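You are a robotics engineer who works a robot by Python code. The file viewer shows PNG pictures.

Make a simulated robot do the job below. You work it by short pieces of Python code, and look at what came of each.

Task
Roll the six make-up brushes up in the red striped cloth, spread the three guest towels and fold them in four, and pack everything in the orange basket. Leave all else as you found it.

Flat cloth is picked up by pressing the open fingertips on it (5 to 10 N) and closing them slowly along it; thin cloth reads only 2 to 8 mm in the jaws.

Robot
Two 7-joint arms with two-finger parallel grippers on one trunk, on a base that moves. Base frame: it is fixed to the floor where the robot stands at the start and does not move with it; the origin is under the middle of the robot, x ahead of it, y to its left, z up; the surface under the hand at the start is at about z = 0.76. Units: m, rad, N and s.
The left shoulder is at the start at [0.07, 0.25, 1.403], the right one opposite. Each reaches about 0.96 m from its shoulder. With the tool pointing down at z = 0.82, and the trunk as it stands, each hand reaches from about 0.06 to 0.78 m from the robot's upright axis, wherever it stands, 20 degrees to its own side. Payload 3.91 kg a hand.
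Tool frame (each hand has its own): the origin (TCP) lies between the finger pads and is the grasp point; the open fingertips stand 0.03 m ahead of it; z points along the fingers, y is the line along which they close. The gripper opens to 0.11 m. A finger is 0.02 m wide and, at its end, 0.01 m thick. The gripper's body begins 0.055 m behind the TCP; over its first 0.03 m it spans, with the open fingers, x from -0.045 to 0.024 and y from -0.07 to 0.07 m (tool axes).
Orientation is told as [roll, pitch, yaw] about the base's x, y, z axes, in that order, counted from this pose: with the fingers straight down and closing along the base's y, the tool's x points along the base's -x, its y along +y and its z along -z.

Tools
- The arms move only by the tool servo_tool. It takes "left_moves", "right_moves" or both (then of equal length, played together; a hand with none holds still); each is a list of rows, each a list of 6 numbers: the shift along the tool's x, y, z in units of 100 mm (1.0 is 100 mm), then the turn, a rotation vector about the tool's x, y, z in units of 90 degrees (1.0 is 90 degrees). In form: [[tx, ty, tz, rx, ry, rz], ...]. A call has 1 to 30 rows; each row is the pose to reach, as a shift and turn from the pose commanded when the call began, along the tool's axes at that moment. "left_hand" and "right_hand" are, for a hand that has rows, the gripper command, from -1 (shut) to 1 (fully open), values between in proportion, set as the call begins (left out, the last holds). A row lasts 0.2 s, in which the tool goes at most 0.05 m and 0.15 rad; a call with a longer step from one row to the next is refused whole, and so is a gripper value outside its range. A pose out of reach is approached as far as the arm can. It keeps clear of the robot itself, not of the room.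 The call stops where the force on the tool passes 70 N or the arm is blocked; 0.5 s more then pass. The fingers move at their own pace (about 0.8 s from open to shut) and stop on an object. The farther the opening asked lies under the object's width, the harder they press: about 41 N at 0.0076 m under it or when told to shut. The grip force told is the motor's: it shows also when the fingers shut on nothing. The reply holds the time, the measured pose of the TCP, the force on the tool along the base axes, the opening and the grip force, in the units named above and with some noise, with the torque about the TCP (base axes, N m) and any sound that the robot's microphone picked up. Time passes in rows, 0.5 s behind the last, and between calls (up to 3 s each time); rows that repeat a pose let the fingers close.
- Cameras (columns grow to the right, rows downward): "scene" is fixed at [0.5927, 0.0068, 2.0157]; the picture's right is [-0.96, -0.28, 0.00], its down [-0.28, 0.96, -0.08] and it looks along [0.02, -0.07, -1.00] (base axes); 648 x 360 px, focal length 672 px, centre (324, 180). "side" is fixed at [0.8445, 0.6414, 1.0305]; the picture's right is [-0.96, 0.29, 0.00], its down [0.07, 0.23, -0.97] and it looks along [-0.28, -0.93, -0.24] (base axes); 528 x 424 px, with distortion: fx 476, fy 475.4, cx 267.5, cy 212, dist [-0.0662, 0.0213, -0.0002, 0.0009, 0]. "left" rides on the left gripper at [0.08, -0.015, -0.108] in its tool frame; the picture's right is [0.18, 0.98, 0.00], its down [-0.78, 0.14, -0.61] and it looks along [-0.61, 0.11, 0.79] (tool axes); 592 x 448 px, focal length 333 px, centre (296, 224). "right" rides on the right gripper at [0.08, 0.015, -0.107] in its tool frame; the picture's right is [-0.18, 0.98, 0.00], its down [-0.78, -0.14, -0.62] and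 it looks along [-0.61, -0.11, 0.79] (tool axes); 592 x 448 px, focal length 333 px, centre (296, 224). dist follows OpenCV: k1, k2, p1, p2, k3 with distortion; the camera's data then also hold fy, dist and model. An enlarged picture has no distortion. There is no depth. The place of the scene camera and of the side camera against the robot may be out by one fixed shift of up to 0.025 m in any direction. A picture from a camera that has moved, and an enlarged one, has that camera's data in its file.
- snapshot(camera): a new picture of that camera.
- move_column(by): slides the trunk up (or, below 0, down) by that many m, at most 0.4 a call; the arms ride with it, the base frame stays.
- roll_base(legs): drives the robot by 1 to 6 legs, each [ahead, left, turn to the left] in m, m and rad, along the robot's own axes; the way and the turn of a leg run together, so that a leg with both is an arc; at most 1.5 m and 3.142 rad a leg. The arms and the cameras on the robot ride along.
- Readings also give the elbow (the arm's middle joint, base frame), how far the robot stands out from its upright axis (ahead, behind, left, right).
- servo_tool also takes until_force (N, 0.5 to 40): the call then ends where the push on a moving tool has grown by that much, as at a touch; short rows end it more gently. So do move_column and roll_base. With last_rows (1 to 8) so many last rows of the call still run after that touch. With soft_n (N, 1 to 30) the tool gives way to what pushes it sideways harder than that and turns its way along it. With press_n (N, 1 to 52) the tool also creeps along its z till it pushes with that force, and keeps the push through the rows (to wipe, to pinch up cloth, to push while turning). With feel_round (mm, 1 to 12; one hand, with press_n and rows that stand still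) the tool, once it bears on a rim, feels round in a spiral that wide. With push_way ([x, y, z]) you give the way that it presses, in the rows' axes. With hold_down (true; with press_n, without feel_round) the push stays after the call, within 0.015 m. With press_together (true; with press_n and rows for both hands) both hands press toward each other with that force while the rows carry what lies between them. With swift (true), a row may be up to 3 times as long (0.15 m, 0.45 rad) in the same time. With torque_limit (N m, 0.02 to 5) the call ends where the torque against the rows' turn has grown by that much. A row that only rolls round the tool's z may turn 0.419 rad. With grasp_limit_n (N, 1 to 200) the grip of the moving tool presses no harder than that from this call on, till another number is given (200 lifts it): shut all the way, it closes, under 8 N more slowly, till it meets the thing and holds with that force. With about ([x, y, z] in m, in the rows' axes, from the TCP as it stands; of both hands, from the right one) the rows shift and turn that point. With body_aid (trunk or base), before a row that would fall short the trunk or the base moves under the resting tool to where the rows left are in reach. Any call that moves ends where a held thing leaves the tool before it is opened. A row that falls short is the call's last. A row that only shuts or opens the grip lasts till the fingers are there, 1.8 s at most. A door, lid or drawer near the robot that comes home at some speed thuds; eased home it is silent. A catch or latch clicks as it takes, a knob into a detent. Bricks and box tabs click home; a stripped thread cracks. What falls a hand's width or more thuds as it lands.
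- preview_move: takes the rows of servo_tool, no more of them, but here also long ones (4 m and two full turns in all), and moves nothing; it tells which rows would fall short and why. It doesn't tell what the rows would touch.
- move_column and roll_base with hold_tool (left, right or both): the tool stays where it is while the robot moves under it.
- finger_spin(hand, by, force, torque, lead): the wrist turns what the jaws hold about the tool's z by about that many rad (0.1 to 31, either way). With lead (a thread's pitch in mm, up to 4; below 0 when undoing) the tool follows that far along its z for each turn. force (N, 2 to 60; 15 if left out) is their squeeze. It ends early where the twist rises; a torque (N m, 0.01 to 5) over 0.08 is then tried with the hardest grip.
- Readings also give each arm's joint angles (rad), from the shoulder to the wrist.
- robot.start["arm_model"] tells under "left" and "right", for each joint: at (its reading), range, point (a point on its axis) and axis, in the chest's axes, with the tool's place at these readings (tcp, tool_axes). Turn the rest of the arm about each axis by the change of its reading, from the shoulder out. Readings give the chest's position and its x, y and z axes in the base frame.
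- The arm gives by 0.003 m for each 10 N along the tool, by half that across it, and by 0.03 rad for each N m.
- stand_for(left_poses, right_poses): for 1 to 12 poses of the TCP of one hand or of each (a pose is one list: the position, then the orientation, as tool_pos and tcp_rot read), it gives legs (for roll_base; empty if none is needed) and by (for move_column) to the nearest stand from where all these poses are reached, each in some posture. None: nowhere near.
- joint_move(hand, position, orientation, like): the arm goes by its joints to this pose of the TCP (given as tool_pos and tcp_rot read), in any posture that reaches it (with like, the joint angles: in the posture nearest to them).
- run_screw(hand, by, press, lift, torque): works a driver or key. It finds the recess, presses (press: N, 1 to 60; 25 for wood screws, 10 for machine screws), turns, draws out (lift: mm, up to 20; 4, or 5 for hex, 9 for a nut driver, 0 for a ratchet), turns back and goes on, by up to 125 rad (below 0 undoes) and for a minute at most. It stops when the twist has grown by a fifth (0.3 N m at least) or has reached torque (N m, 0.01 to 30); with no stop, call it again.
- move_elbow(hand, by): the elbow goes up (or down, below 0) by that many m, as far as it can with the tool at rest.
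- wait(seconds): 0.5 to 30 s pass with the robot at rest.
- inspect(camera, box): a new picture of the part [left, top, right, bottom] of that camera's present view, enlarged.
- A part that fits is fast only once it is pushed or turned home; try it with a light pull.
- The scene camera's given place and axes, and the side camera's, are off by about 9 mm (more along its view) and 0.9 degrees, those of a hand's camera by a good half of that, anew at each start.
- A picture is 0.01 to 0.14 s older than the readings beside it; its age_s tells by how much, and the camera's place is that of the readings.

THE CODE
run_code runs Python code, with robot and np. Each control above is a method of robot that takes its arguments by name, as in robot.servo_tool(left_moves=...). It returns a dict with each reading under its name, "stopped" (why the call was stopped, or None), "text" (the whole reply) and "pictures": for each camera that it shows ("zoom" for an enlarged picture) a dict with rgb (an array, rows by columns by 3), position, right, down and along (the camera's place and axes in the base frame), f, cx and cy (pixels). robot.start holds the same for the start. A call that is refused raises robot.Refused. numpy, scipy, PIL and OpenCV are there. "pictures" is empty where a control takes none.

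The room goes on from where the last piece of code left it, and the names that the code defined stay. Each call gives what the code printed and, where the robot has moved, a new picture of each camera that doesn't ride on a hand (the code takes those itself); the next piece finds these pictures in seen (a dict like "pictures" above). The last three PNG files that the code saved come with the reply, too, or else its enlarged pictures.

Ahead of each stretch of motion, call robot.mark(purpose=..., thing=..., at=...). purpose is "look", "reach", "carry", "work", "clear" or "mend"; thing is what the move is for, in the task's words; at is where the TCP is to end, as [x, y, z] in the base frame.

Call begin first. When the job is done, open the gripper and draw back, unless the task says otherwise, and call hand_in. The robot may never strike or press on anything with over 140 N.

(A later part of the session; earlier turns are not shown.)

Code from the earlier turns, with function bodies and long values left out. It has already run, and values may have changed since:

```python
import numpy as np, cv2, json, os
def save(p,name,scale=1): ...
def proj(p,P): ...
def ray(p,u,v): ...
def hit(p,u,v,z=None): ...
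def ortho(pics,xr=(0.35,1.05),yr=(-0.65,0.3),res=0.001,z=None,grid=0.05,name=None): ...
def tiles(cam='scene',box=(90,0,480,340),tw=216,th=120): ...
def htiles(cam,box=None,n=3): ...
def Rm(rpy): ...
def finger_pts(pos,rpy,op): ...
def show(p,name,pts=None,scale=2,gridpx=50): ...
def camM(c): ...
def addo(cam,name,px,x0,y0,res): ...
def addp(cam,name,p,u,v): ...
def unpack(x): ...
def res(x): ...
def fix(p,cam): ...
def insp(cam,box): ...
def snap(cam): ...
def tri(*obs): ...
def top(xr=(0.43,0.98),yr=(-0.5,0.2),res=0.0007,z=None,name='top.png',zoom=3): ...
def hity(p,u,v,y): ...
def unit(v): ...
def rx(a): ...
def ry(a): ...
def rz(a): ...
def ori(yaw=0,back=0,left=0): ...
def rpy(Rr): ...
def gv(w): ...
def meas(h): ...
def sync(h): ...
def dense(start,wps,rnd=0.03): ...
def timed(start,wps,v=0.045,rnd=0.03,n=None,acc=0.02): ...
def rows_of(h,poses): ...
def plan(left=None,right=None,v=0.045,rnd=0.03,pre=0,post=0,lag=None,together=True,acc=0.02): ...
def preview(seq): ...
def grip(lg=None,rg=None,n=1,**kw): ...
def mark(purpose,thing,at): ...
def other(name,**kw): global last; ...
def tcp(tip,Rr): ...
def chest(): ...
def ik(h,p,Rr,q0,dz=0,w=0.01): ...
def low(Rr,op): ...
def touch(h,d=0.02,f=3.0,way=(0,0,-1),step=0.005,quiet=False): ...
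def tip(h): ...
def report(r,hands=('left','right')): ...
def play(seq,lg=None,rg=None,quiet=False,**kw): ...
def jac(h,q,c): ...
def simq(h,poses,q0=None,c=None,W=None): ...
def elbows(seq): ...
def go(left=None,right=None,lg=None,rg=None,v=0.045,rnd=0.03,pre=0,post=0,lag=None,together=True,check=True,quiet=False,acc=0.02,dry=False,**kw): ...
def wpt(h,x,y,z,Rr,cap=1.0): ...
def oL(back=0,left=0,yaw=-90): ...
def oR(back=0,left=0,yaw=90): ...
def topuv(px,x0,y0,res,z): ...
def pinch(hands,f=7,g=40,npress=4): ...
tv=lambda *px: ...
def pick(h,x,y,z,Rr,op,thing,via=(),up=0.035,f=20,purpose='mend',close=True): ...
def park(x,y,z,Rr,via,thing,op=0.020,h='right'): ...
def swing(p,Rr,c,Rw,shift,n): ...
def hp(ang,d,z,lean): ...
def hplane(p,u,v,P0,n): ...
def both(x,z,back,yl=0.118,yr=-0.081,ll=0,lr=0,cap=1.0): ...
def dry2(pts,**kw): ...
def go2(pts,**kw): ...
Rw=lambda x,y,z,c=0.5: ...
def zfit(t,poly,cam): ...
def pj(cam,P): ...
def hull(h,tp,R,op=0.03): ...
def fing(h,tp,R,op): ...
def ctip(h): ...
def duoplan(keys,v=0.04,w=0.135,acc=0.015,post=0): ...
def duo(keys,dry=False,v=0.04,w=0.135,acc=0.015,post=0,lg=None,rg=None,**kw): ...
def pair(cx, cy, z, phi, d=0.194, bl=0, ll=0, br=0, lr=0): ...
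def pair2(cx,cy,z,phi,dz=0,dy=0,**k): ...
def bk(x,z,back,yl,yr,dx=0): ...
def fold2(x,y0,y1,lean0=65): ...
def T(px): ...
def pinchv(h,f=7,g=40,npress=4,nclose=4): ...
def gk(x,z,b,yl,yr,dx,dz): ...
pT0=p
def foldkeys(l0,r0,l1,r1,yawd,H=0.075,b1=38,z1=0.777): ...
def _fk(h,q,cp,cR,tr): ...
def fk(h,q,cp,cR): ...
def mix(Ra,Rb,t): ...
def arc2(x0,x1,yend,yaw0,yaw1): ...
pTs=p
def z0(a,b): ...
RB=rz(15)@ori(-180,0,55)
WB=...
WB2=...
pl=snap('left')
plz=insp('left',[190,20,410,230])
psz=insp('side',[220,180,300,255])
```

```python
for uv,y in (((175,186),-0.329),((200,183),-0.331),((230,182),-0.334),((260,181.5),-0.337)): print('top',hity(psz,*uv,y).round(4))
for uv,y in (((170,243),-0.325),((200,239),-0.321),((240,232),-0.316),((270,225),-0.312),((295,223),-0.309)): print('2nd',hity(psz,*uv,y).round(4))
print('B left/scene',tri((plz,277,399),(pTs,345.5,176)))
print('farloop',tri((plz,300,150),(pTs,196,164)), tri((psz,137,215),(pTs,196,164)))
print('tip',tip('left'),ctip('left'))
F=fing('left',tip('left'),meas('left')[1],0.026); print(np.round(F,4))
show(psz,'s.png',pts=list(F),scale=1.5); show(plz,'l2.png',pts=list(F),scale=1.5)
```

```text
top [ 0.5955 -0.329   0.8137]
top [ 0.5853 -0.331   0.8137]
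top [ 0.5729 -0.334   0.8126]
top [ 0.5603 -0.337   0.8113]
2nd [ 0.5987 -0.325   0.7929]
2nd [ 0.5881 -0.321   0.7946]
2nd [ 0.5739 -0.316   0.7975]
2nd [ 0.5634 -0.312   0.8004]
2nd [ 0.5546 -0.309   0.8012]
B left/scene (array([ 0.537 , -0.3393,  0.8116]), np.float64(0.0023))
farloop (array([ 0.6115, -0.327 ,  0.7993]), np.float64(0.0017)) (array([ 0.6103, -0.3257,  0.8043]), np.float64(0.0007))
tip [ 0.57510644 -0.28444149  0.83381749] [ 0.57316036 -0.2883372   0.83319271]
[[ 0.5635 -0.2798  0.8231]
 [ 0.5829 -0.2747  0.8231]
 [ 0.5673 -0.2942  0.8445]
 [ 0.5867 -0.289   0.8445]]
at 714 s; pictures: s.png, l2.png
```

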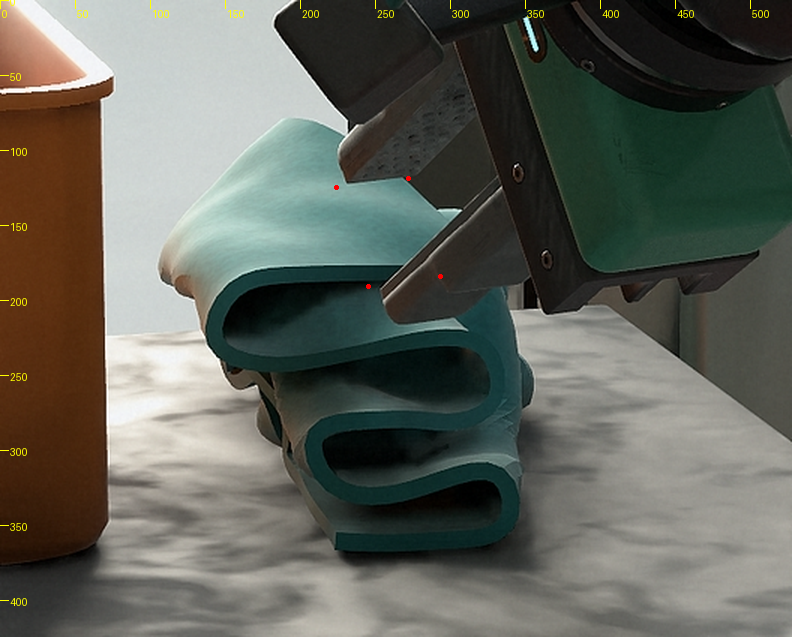

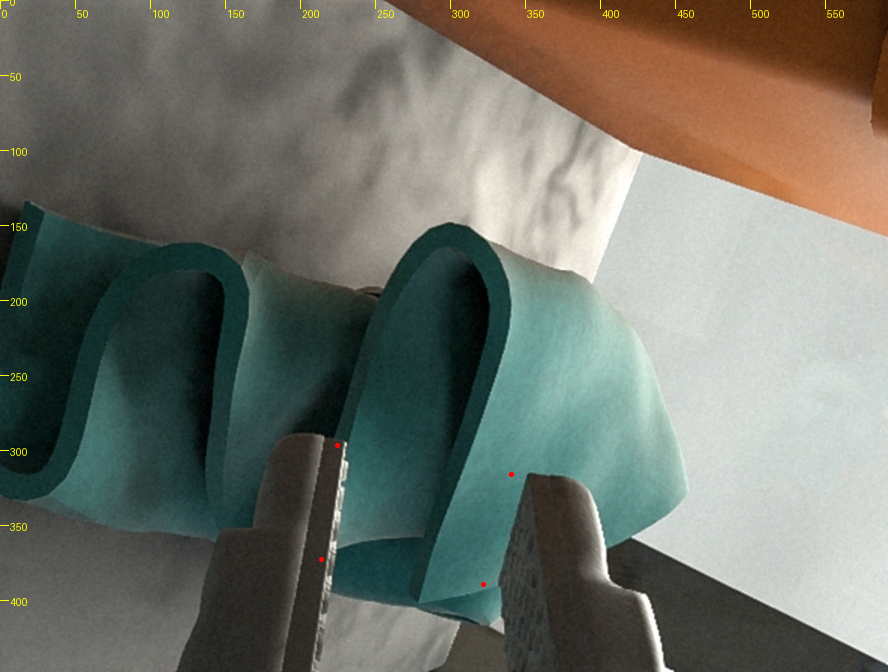

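```python
RB2=rz(15)@ori(-180,0,66)
for tp in ((0.578,-0.332,0.8204),(0.572,-0.354,0.825)):
    H=hull('left',np.array(tp),RB2); print(H[H[:,2]<0.80].round(3), H[:,0].max())
r=go(left=[wpt('left',0.577,-0.31,0.825,rz(15)@ori(-180,0,62)),wpt('left',0.578,-0.332,0.8204,RB2),wpt('left',0.572,-0.354,0.825,RB2)],dry=True,v=0.015)
mark('reach','teal guest towel',[0.565,-0.327,0.837])
r=go(left=[wpt('left',0.577,-0.31,0.825,rz(15)@ori(-180,0,62)),wpt('left',0.578,-0.332,0.8204,RB2)],v=0.015)
plz=insp('left',[190,60,410,240]); show(plz,'l2.png',scale=1.5)
psz=insp('side',[220,180,300,255]); show(psz,'s.png',scale=1.5)
top((0.48,0.64),(-0.42,-0.24),0.0003,0.812,'t.png',zoom=5)
```

```text
[[ 0.522 -0.237  0.791]
 [ 0.574 -0.223  0.791]
 [ 0.565 -0.324  0.796]
 [ 0.585 -0.319  0.796]] 0.6447444668043485
[[ 0.516 -0.259  0.796]
 [ 0.568 -0.245  0.796]] 0.6387444668043485
6 every row is in reach {'left': {'ymin': np.float64(0.193), 'ymax': np.float64(0.226), 'zmin': np.float64(1.037), 'end': array([0.51, 0.19, 1.04]), 'q': array([ 0.83, -0.22, -1.83,  1.17, -0.21, -0.29, -0.35]), 'margin': array([1.92, 0.18, 0.57, 1.12, 2.64, 1.58, 2.65])}}
  err l [-0.4  0.6 -0.2] [-0.12  0.21  0.1 ]
t 716.1 stopped: None
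 l p [0.5725, -0.3009, 0.8329] rpy [66.1, -0.2, -164.9] F [0.0, -1.6, 0.3] op 0.0263 g 0 elb [0.52, 0.22, 1.03] q [0.82, -0.16, -1.82, 1.23, -0.23, -0.29, -0.36]
at 716 s; pictures: scene, side, l2.png, s.png, t.png
```

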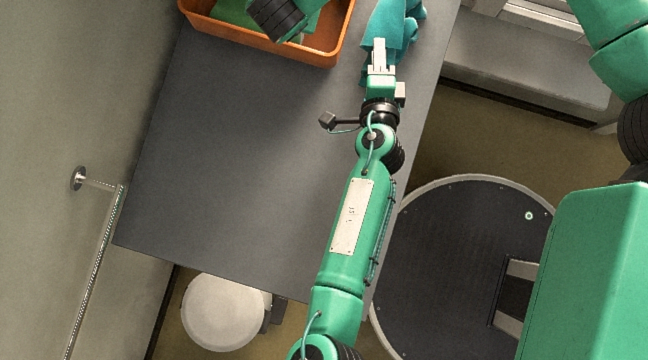

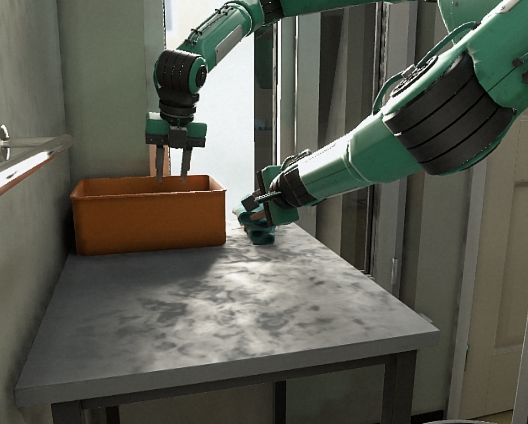

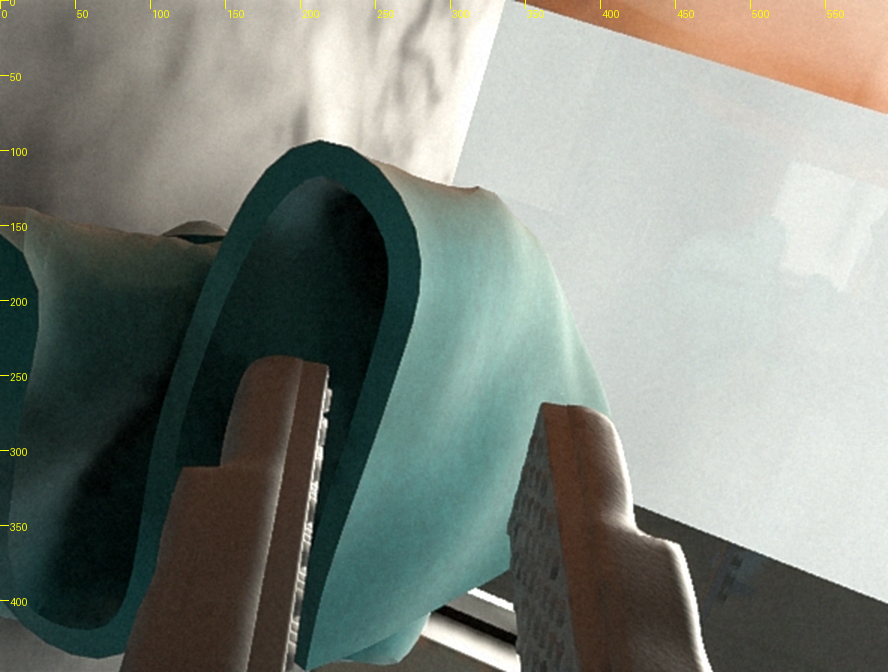

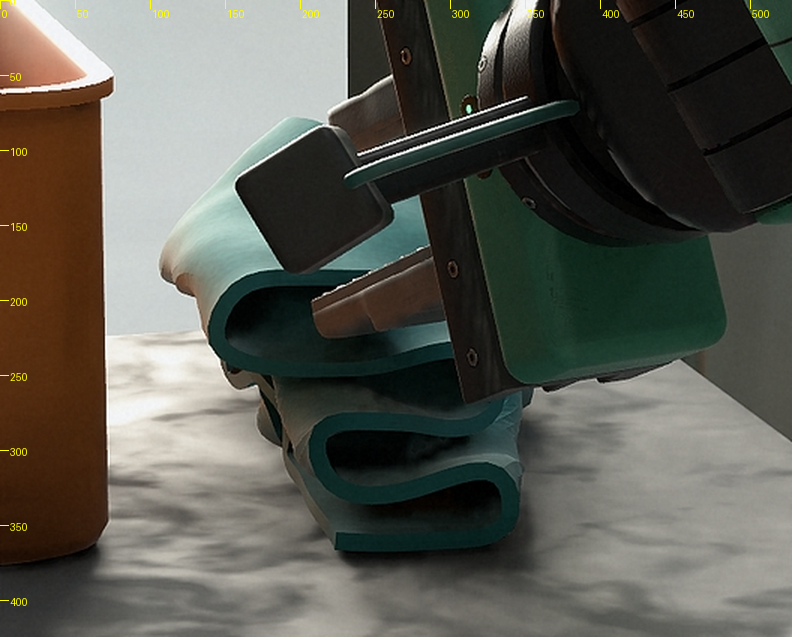

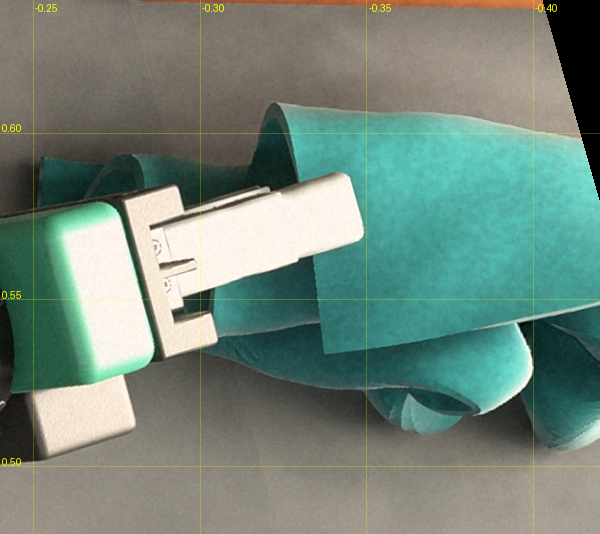

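```python
mark('reach','teal guest towel',[0.553,-0.331,0.841])
r=go(left=[wpt('left',0.579,-0.342,0.821,RB2),wpt('left',0.573,-0.352,0.825,RB2),wpt('left',0.561,-0.358,0.829,RB2)],v=0.01,rnd=0.008)
plz=insp('left',[190,60,410,260]); show(plz,'l2.png',scale=1.5)
psz=insp('side',[220,180,300,255]); show(psz,'s.png',scale=1.5)
top((0.48,0.64),(-0.42,-0.24),0.0003,0.822,'t.png',zoom=5)
```

```text
err l [0.3 0.5 0.9] [-0.12  0.21  0.1 ]
t 717.4 stopped: None
 l p [0.5562, -0.327, 0.8426] rpy [66.1, -0.2, -164.9] F [-0.1, -1.5, 0.1] op 0.0263 g 0 elb [0.51, 0.2, 1.04] q [0.82, -0.22, -1.83, 1.21, -0.21, -0.32, -0.36]
at 717 s; pictures: scene, side, l2.png, s.png, t.png
```

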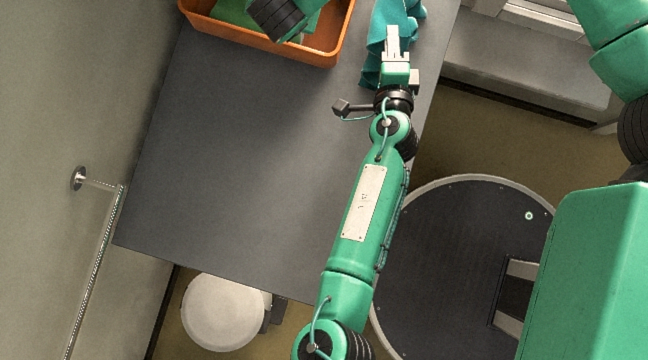

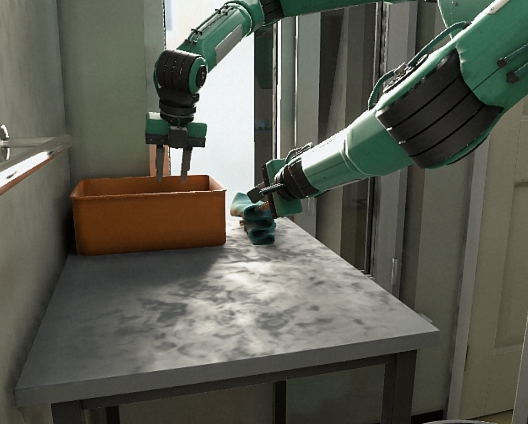

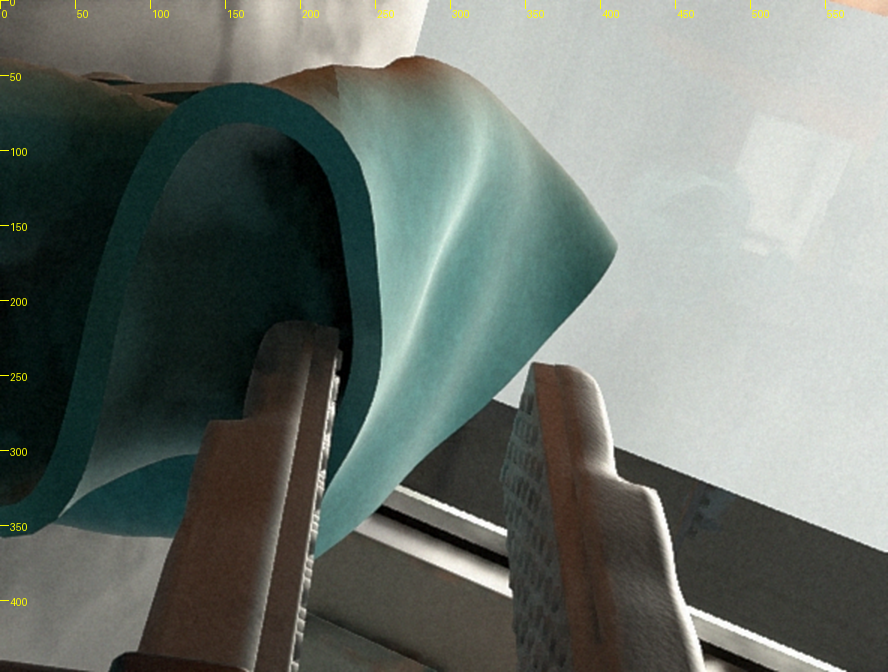

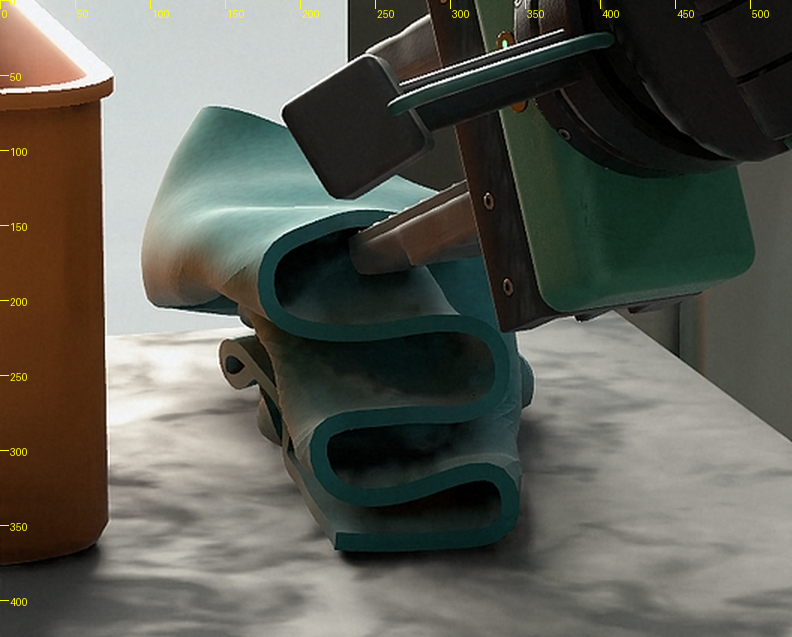

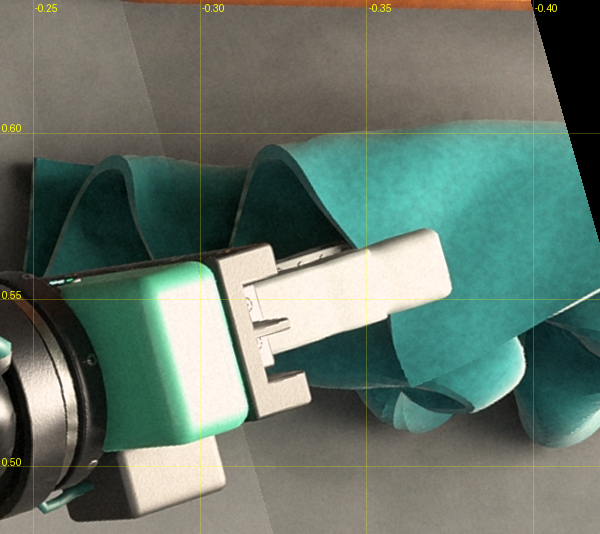

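```python
plz=insp('left',[230,130,330,230]); show(plz,'l2.png',scale=1.7,pts=list(fing('left',tip('left'),meas('left')[1],0.026)))
psz=insp('side',[240,195,280,225]); show(psz,'s.png',scale=1.5)
p=insp('right',[470,0,592,220]); show(p,'c.png',scale=1.5)
```

```text
at 717 s; pictures: l2.png, s.png, c.png
```

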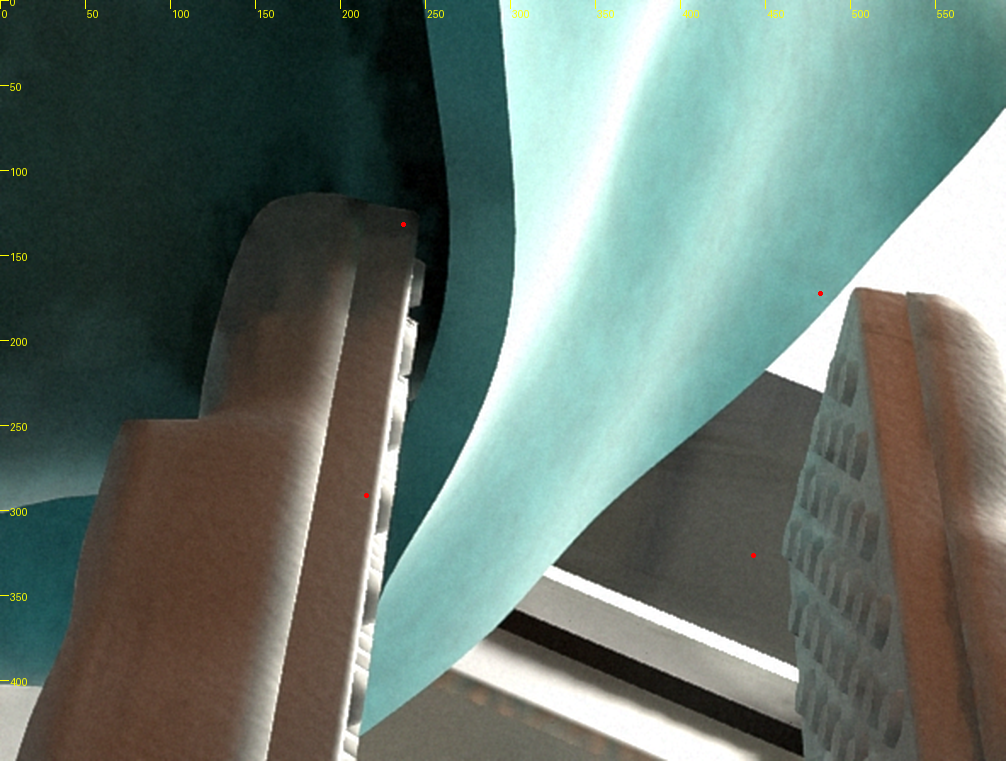

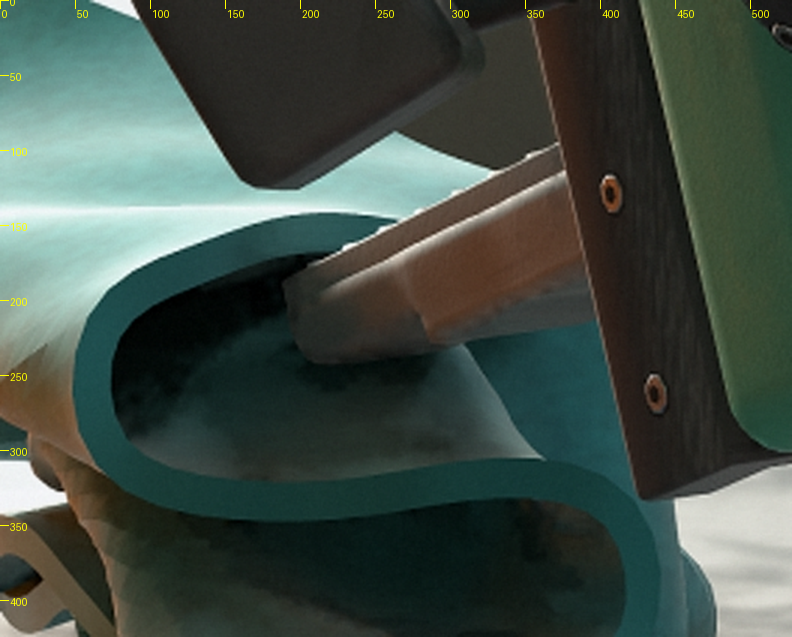

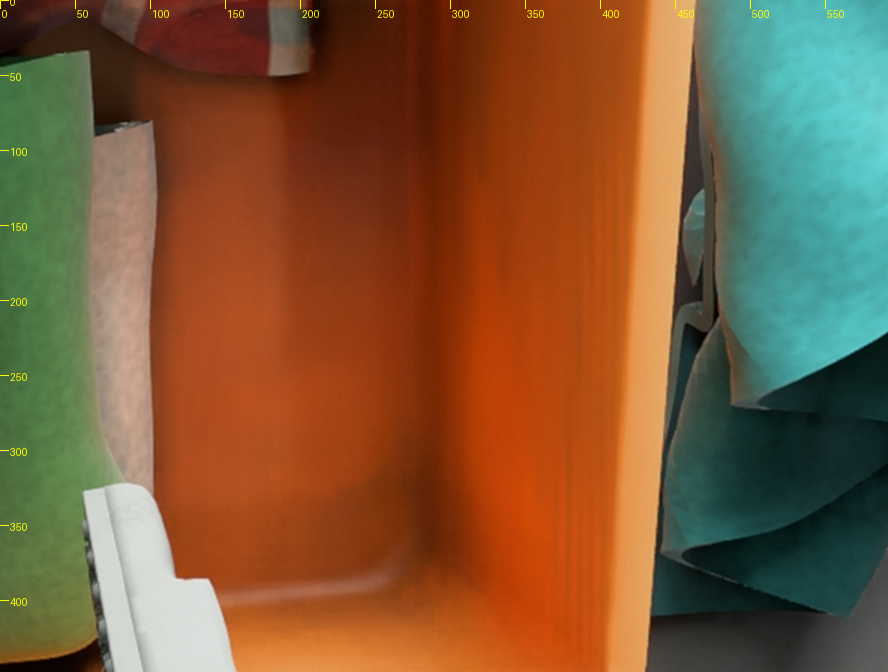

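```python
mark('reach','teal guest towel',[0.56,-0.331,0.834])
r=go(left=[wpt('left',0.567,-0.3575,0.8205,RB2)],v=0.008)
plz=insp('left',[190,60,410,260]); show(plz,'l2.png',scale=1.5)
psz=insp('side',[230,185,290,230]); show(psz,'s.png',scale=1.5)
top((0.48,0.64),(-0.42,-0.24),0.0003,0.817,'t.png',zoom=5)
```

```text
err l [-0.  -0.4 -0. ] [-0.12  0.21  0.1 ]
t 718.3 stopped: None
 l p [0.5619, -0.3274, 0.8332] rpy [66.1, -0.2, -164.9] F [-0.2, -1.5, 0.5] op 0.0263 g 0 elb [0.51, 0.19, 1.03] q [0.8, -0.22, -1.82, 1.17, -0.23, -0.29, -0.36]
at 718 s; pictures: scene, side, l2.png, s.png, t.png
```

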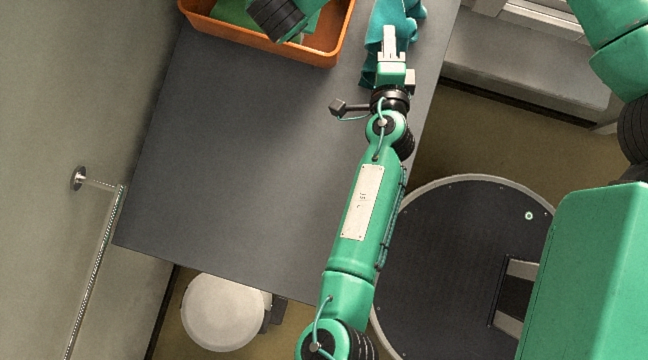

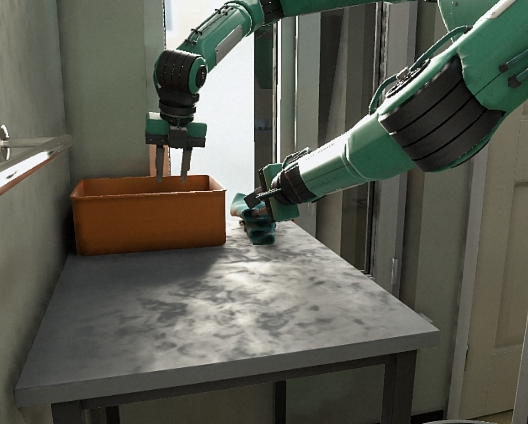

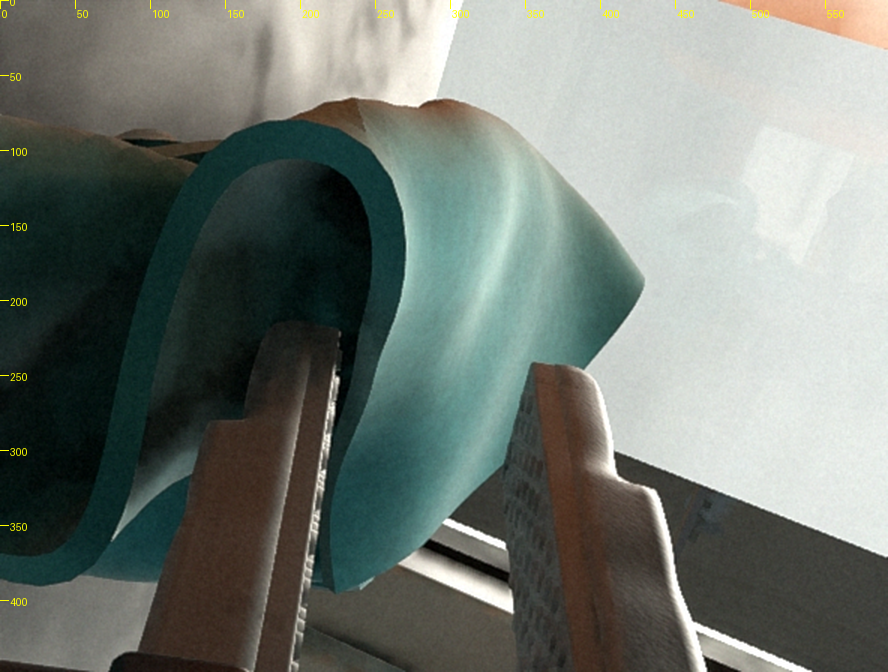

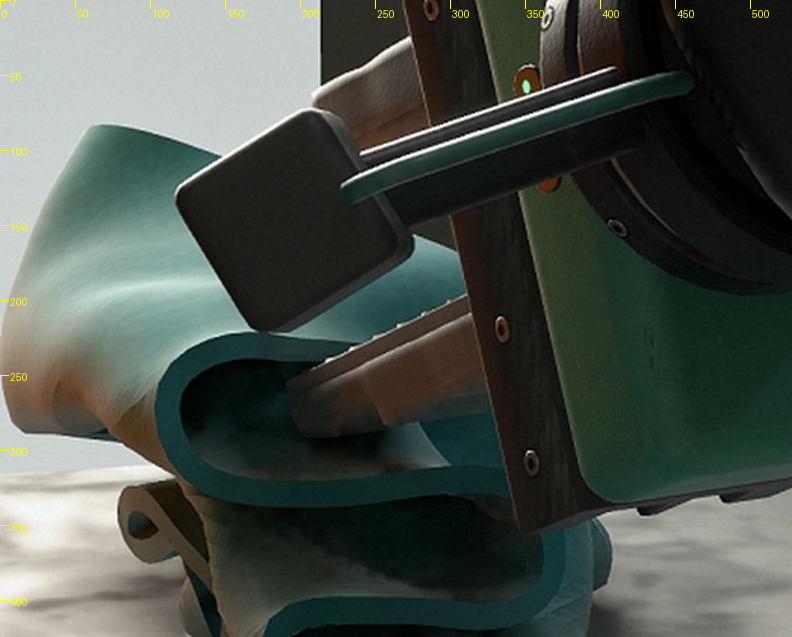

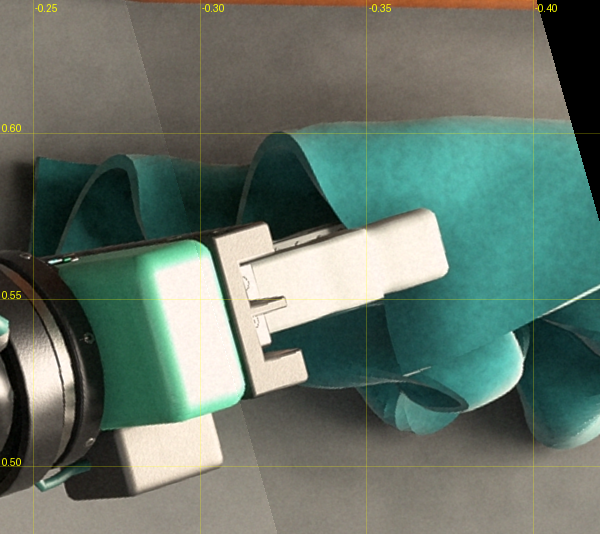

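```python
RB3=rz(22)@ori(-180,0,63)
tp=np.array([0.5715,-0.369,0.8115])
H=hull('left',tp,RB3); print(H[H[:,2]<0.80].round(3)); print(fing('left',tp,RB3,0.026).round(4) if hasattr(fing('left',tp,RB3,0.026),'round') else np.round(fing('left',tp,RB3,0.026),4))
W=[wpt('left',0.568,-0.359,0.8135,rz(18)@ori(-180,0,64)),wpt('left',*tp,RB3)]
r=go(left=W,v=0.008,rnd=0.004,dry=True)
mark('reach','teal guest towel',[0.561,-0.344,0.825])
r=go(left=W,v=0.008,rnd=0.004)
plz=insp('left',[190,60,410,260]); show(plz,'l2.png',scale=1.5)
psz=insp('side',[230,185,290,240]); show(psz,'s.png',scale=1.5)
top((0.48,0.64),(-0.42,-0.24),0.0003,0.81,'t.png',zoom=5)
```

```text
[[ 0.503 -0.281  0.788]
 [ 0.553 -0.26   0.788]
 [ 0.558 -0.361  0.787]
 [ 0.576 -0.354  0.787]]
[[ 0.56   -0.3673  0.7999]
 [ 0.5786 -0.3598  0.7999]
 [ 0.5644 -0.3782  0.8231]
 [ 0.583  -0.3707  0.8231]]
6 every row is in reach {'left': {'ymin': np.float64(0.168), 'ymax': np.float64(0.187), 'zmin': np.float64(1.031), 'end': array([0.49, 0.17, 1.03]), 'q': array([ 0.78, -0.28, -1.82,  1.11, -0.19, -0.42, -0.35]), 'margin': array([1.93, 0.12, 0.73, 1.07, 2.65, 1.59, 2.64])}}
  err l [ 0.1 -0.3  0.3] [-0.18 -0.07 -0.31]
t 719.9 stopped: None
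 l p [0.5636, -0.3405, 0.8259] rpy [63.2, 0.0, -158.3] F [-0.3, -1.4, 0.4] op 0.0263 g 0 elb [0.5, 0.17, 1.04] q [0.8, -0.28, -1.85, 1.12, -0.22, -0.43, -0.3]
at 720 s; pictures: scene, side, l2.png, s.png, t.png
```

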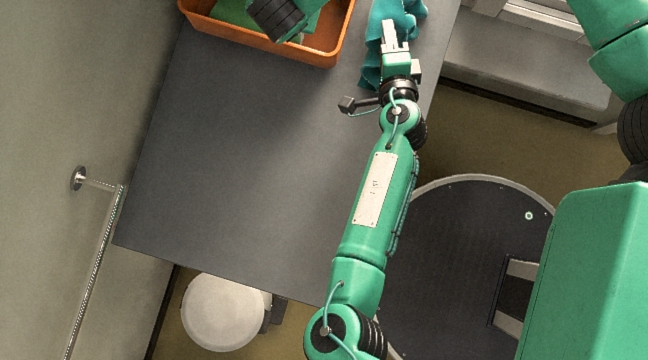

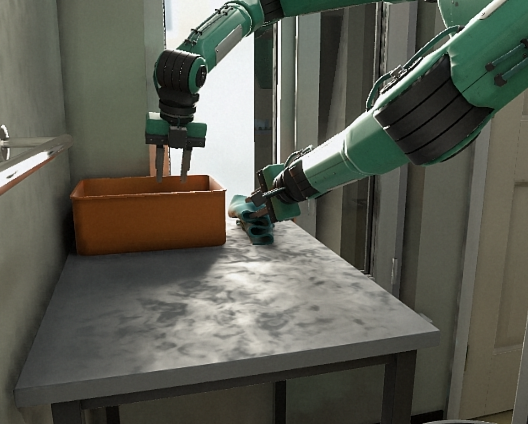

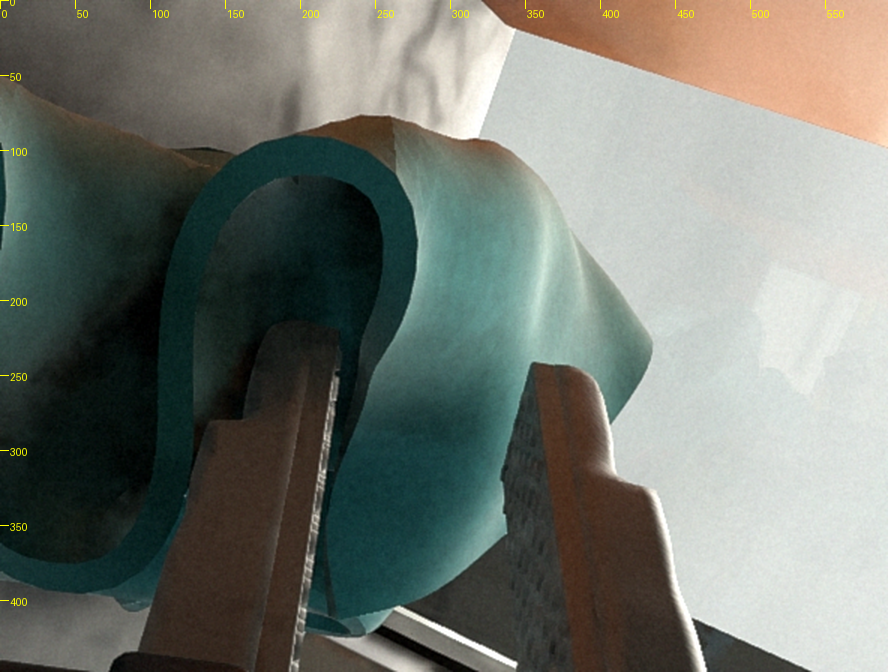

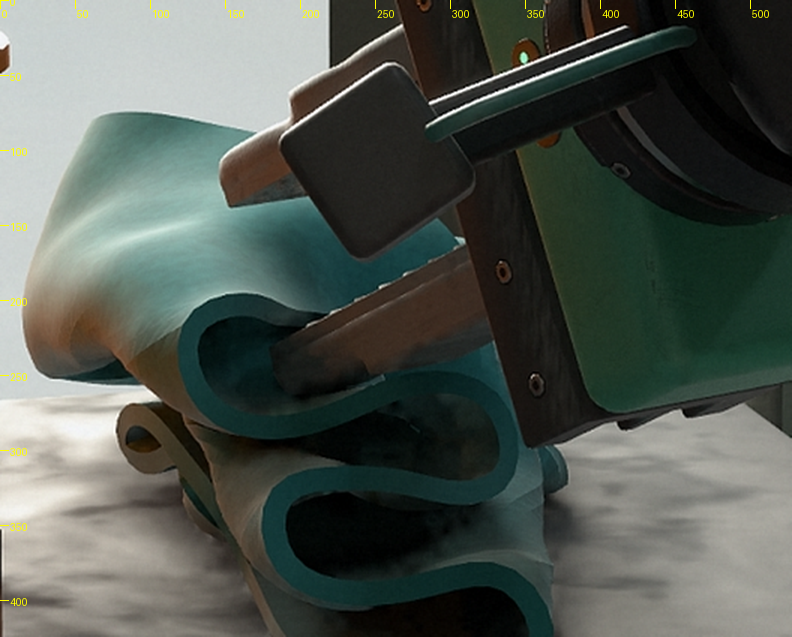

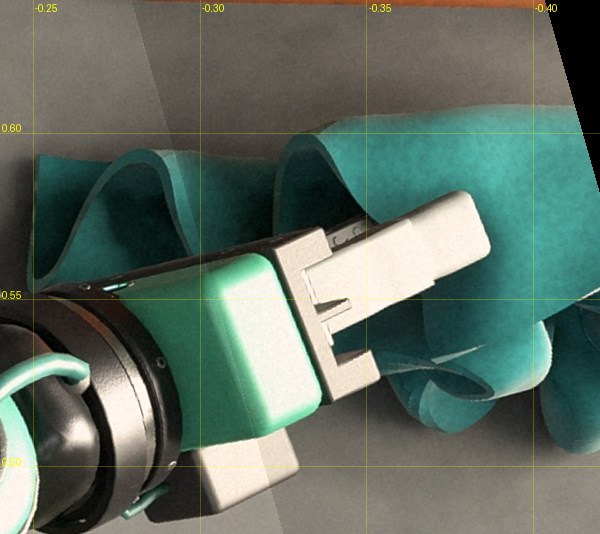

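```python
mark('mend','teal guest towel',[0.56,-0.33,0.825])
r=go(left=[wpt('left',0.5705,-0.355,0.811,rz(17)@ori(-180,0,63))],v=0.008)
plz=insp('left',[190,60,410,260]); show(plz,'l2.png',scale=1.5)
psz=insp('side',[230,185,290,240]); show(psz,'s.png',scale=1.5)
top((0.48,0.64),(-0.42,-0.24),0.0003,0.81,'t.png',zoom=5)
```

```text
err l [-0.1  0.1 -0.5] [-0.    0.12 -0.01]
t 721.2 stopped: None
 l p [0.5646, -0.3253, 0.8246] rpy [63.0, -0.1, -163.0] F [-0.2, -1.7, 0.3] op 0.0263 g 0 elb [0.51, 0.19, 1.04] q [0.85, -0.24, -1.88, 1.16, -0.18, -0.35, -0.32]
at 721 s; pictures: scene, side, l2.png, s.png, t.png
```

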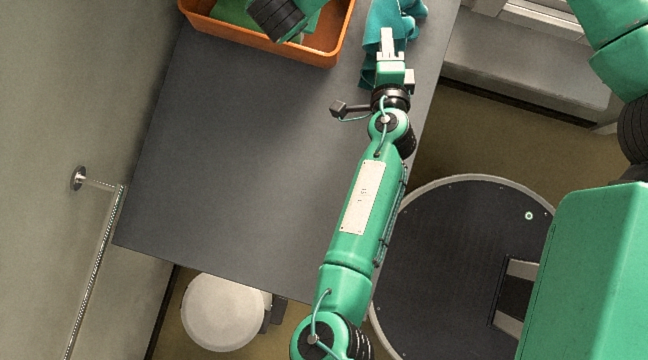

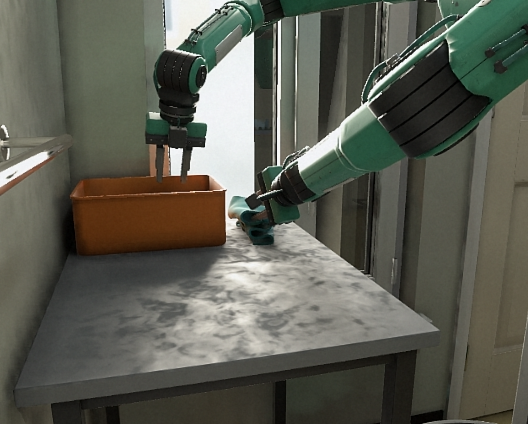

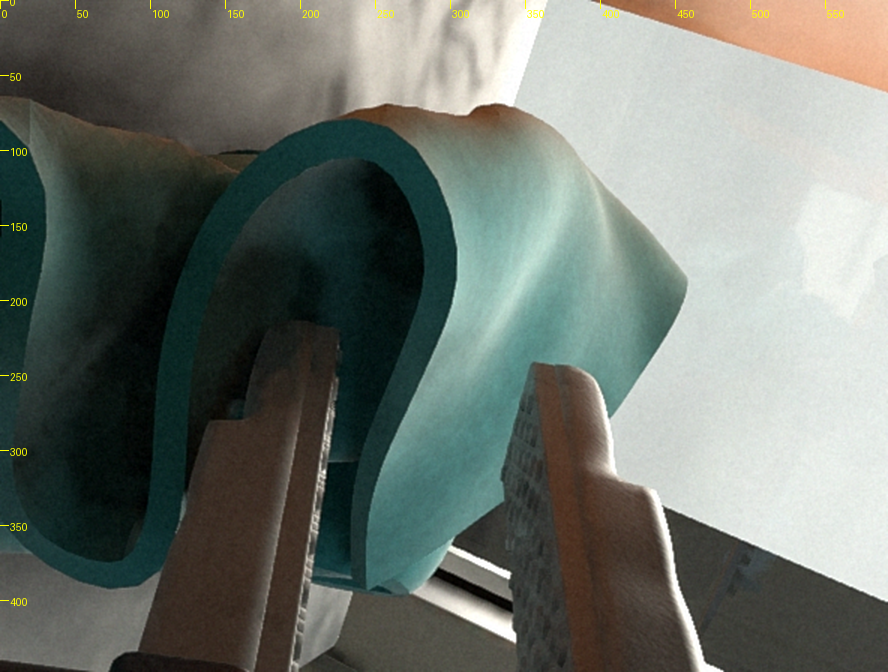

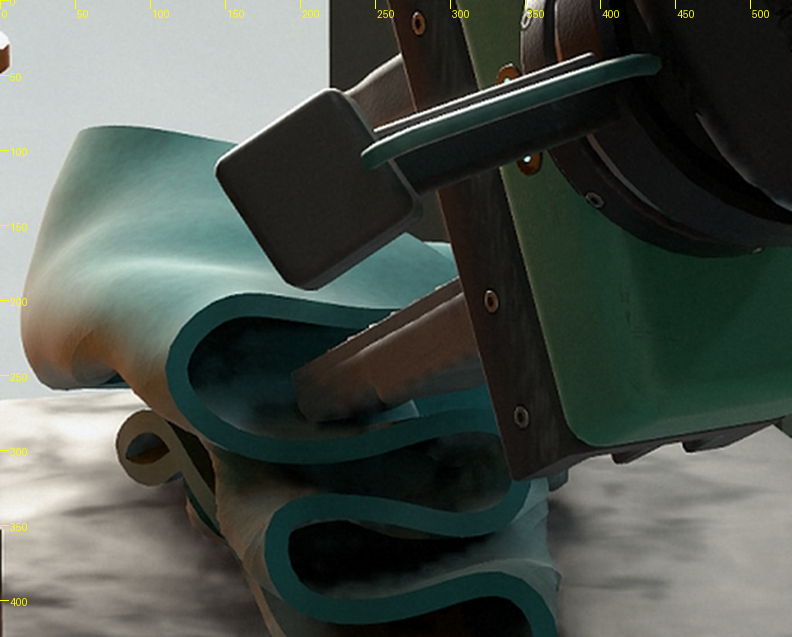

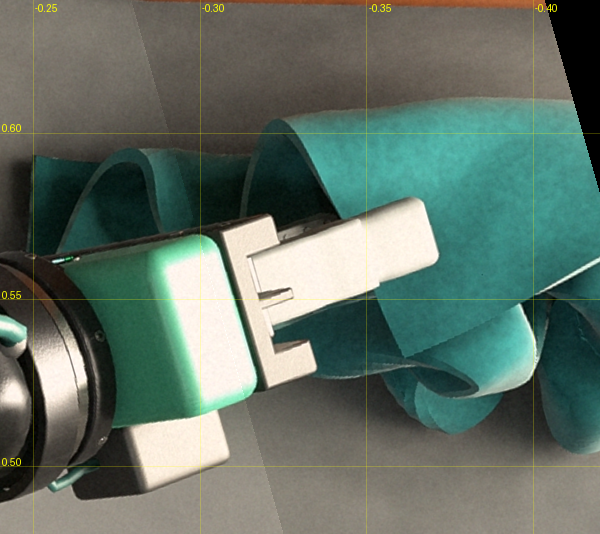

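```python
mark('reach','teal guest towel',[0.562,-0.344,0.822])
r=go(left=[wpt('left',0.5725,-0.3695,0.8075,rz(22)@ori(-180,0,63))],v=0.008)
plz=insp('left',[190,60,410,260]); show(plz,'l2.png',scale=1.5)
psz=insp('side',[230,185,290,240]); show(psz,'s.png',scale=1.5)
top((0.48,0.64),(-0.42,-0.24),0.0003,0.81,'t.png',zoom=5)
```

```text
err l [0.1 1.4 0.4] [-0.13  0.26 -0.59]
t 722.6 stopped: None
 l p [0.5646, -0.3393, 0.822] rpy [63.0, -0.3, -158.6] F [-0.2, -1.2, 0.3] op 0.0263 g 0 elb [0.5, 0.17, 1.03] q [0.8, -0.28, -1.85, 1.11, -0.21, -0.41, -0.3]
at 723 s; pictures: scene, side, l2.png, s.png, t.png
```

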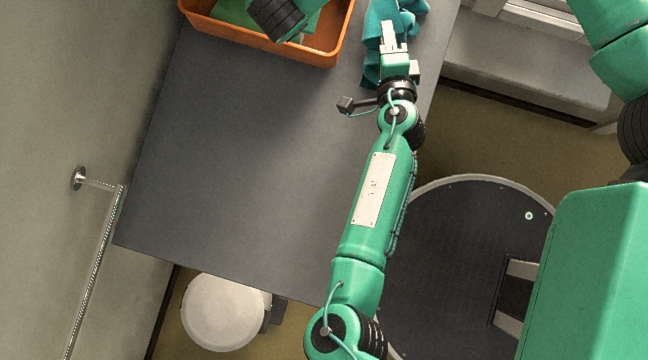

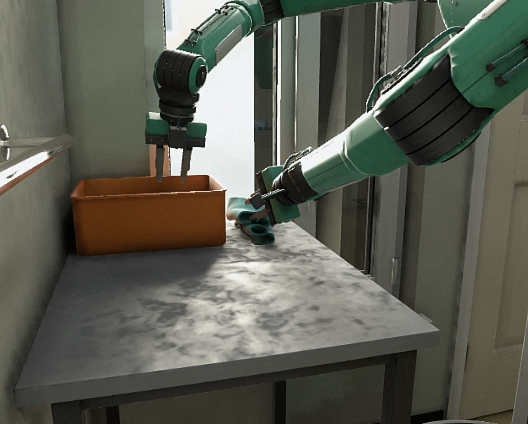

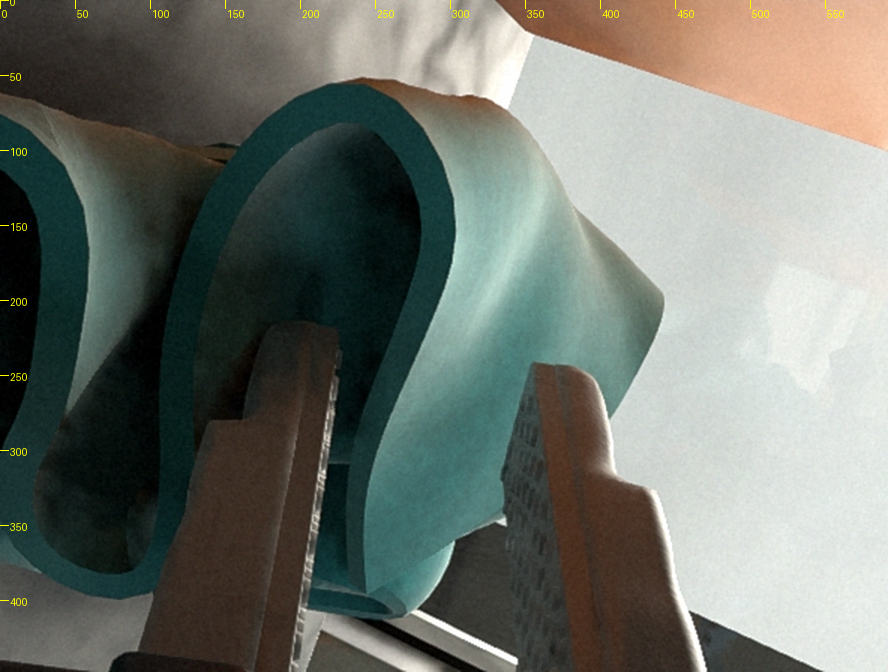

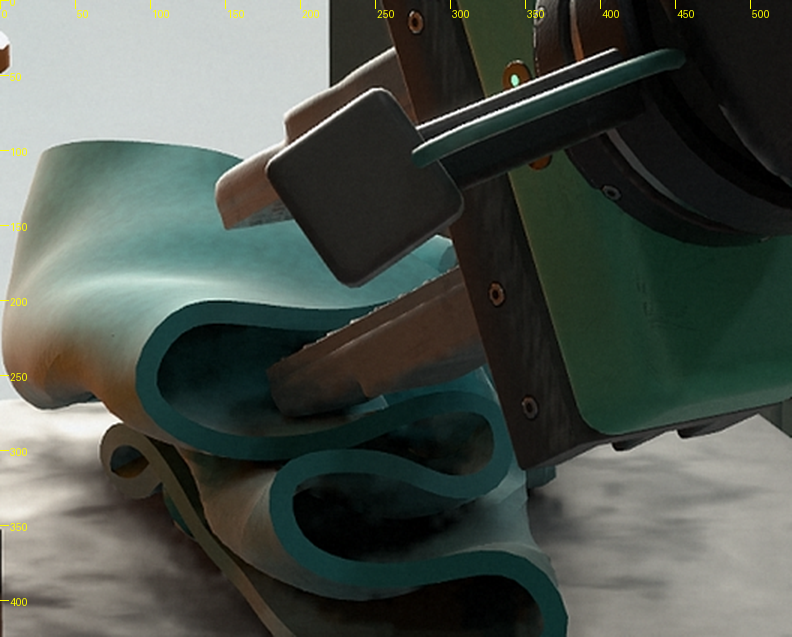

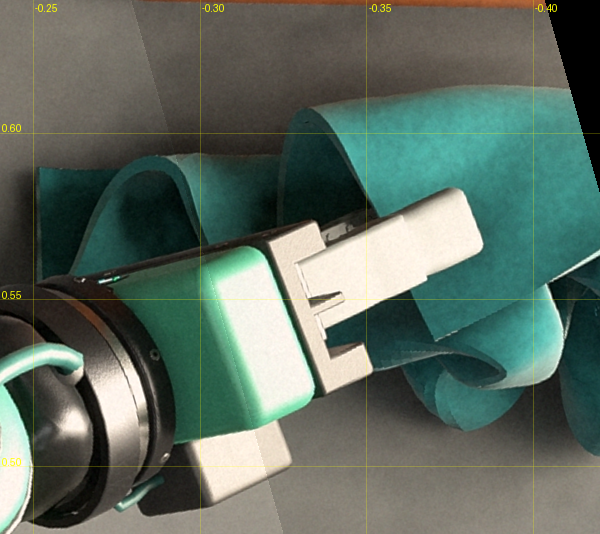

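```python
r=go(left=[wpt('left',0.5715,-0.370,0.8125,rz(22)@ori(-180,0,64)),wpt('left',0.571,-0.376,0.8135,rz(23)@ori(-180,0,65))],v=0.005,rnd=0.002)
plz=insp('left',[190,60,410,260]); show(plz,'l2.png',scale=1.5)
psz=insp('side',[230,185,290,240]); show(psz,'s.png',scale=1.5)
top((0.48,0.64),(-0.42,-0.24),0.0003,0.812,'t.png',zoom=5)
```

```text
Traceback (most recent call last):
  File "code261", line 1, in <module>
    r=go(left=[wpt('left',0.5715,-0.370,0.8125,rz(22)@ori(-180,0,64)),wpt('left',0.571,-0.376,0.8135,rz(23)@ori(-180,0,65))],v=0.005,rnd=0.002)
  File "code28", line 13, in go
    if 'every row is in reach' not in tx: raise RuntimeError(tx+str(el))
                                          ^^^^^^^^^^^^^^^^^^^^^^^^^^^^^^
RuntimeError: left hand would fall short: row 2, 3 (row 2: the arm would meet the robot's body; short by 0.003 m and 0.017 rad; the last pose is in reach with the trunk moved by -0.05 m; with body_aid the robot looks for a place from which the rows are in reach){'left': {'ymin': np.float64(0.163), 'ymax': np.float64(0.167), 'zmin': np.float64(1.025), 'end': array([0.49, 0.16, 1.02]), 'q': array([ 0.75, -0.3 , -1.8 ,  1.08, -0.3 , -0.42, -0.29]), 'margin': array([1.9 , 0.11, 0.73, 1.05, 2.57, 1.59, 2.7 ])}}
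at 723 s; pictures: scene, side
```

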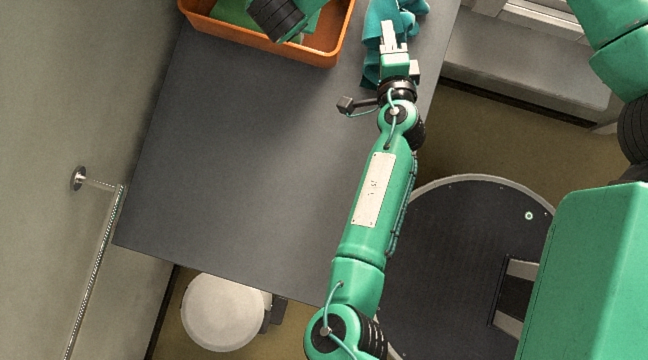

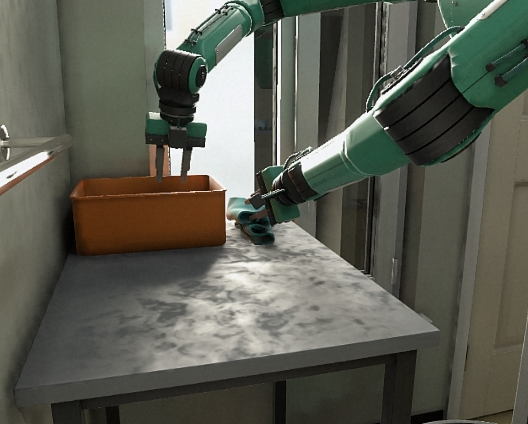

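```python
for W in ([wpt('left',0.572,-0.369,0.8125,rz(21)@ori(-180,0,63)),wpt('left',0.572,-0.375,0.8135,rz(19)@ori(-180,0,63))],
          [wpt('left',0.572,-0.369,0.8125,rz(21)@ori(-180,0,62)),wpt('left',0.572,-0.373,0.8135,rz(19)@ori(-180,0,61))],
          [wpt('left',0.572,-0.369,0.8135,rz(21)@ori(-180,0,63))]):
    try:
        r=go(left=W,v=0.005,rnd=0.002); break
    except RuntimeError as e: print('no',str(e)[:200])
plz=insp('left',[190,60,410,260]); show(plz,'l2.png',scale=1.5)
psz=insp('side',[230,185,290,240]); show(psz,'s.png',scale=1.5)
top((0.48,0.64),(-0.42,-0.24),0.0003,0.812,'t.png',zoom=5)
```

```text
err l [-0.5  1.  -0.4] [-0.24  0.1  -0.12]
t 723.8 stopped: None
 l p [0.5648, -0.3447, 0.8272] rpy [63.2, -0.2, -161.1] F [-0.4, -1.1, 0.5] op 0.0263 g 0 elb [0.51, 0.16, 1.04] q [0.83, -0.3, -1.87, 1.1, -0.18, -0.37, -0.32]
at 724 s; pictures: scene, side, l2.png, s.png, t.png
```

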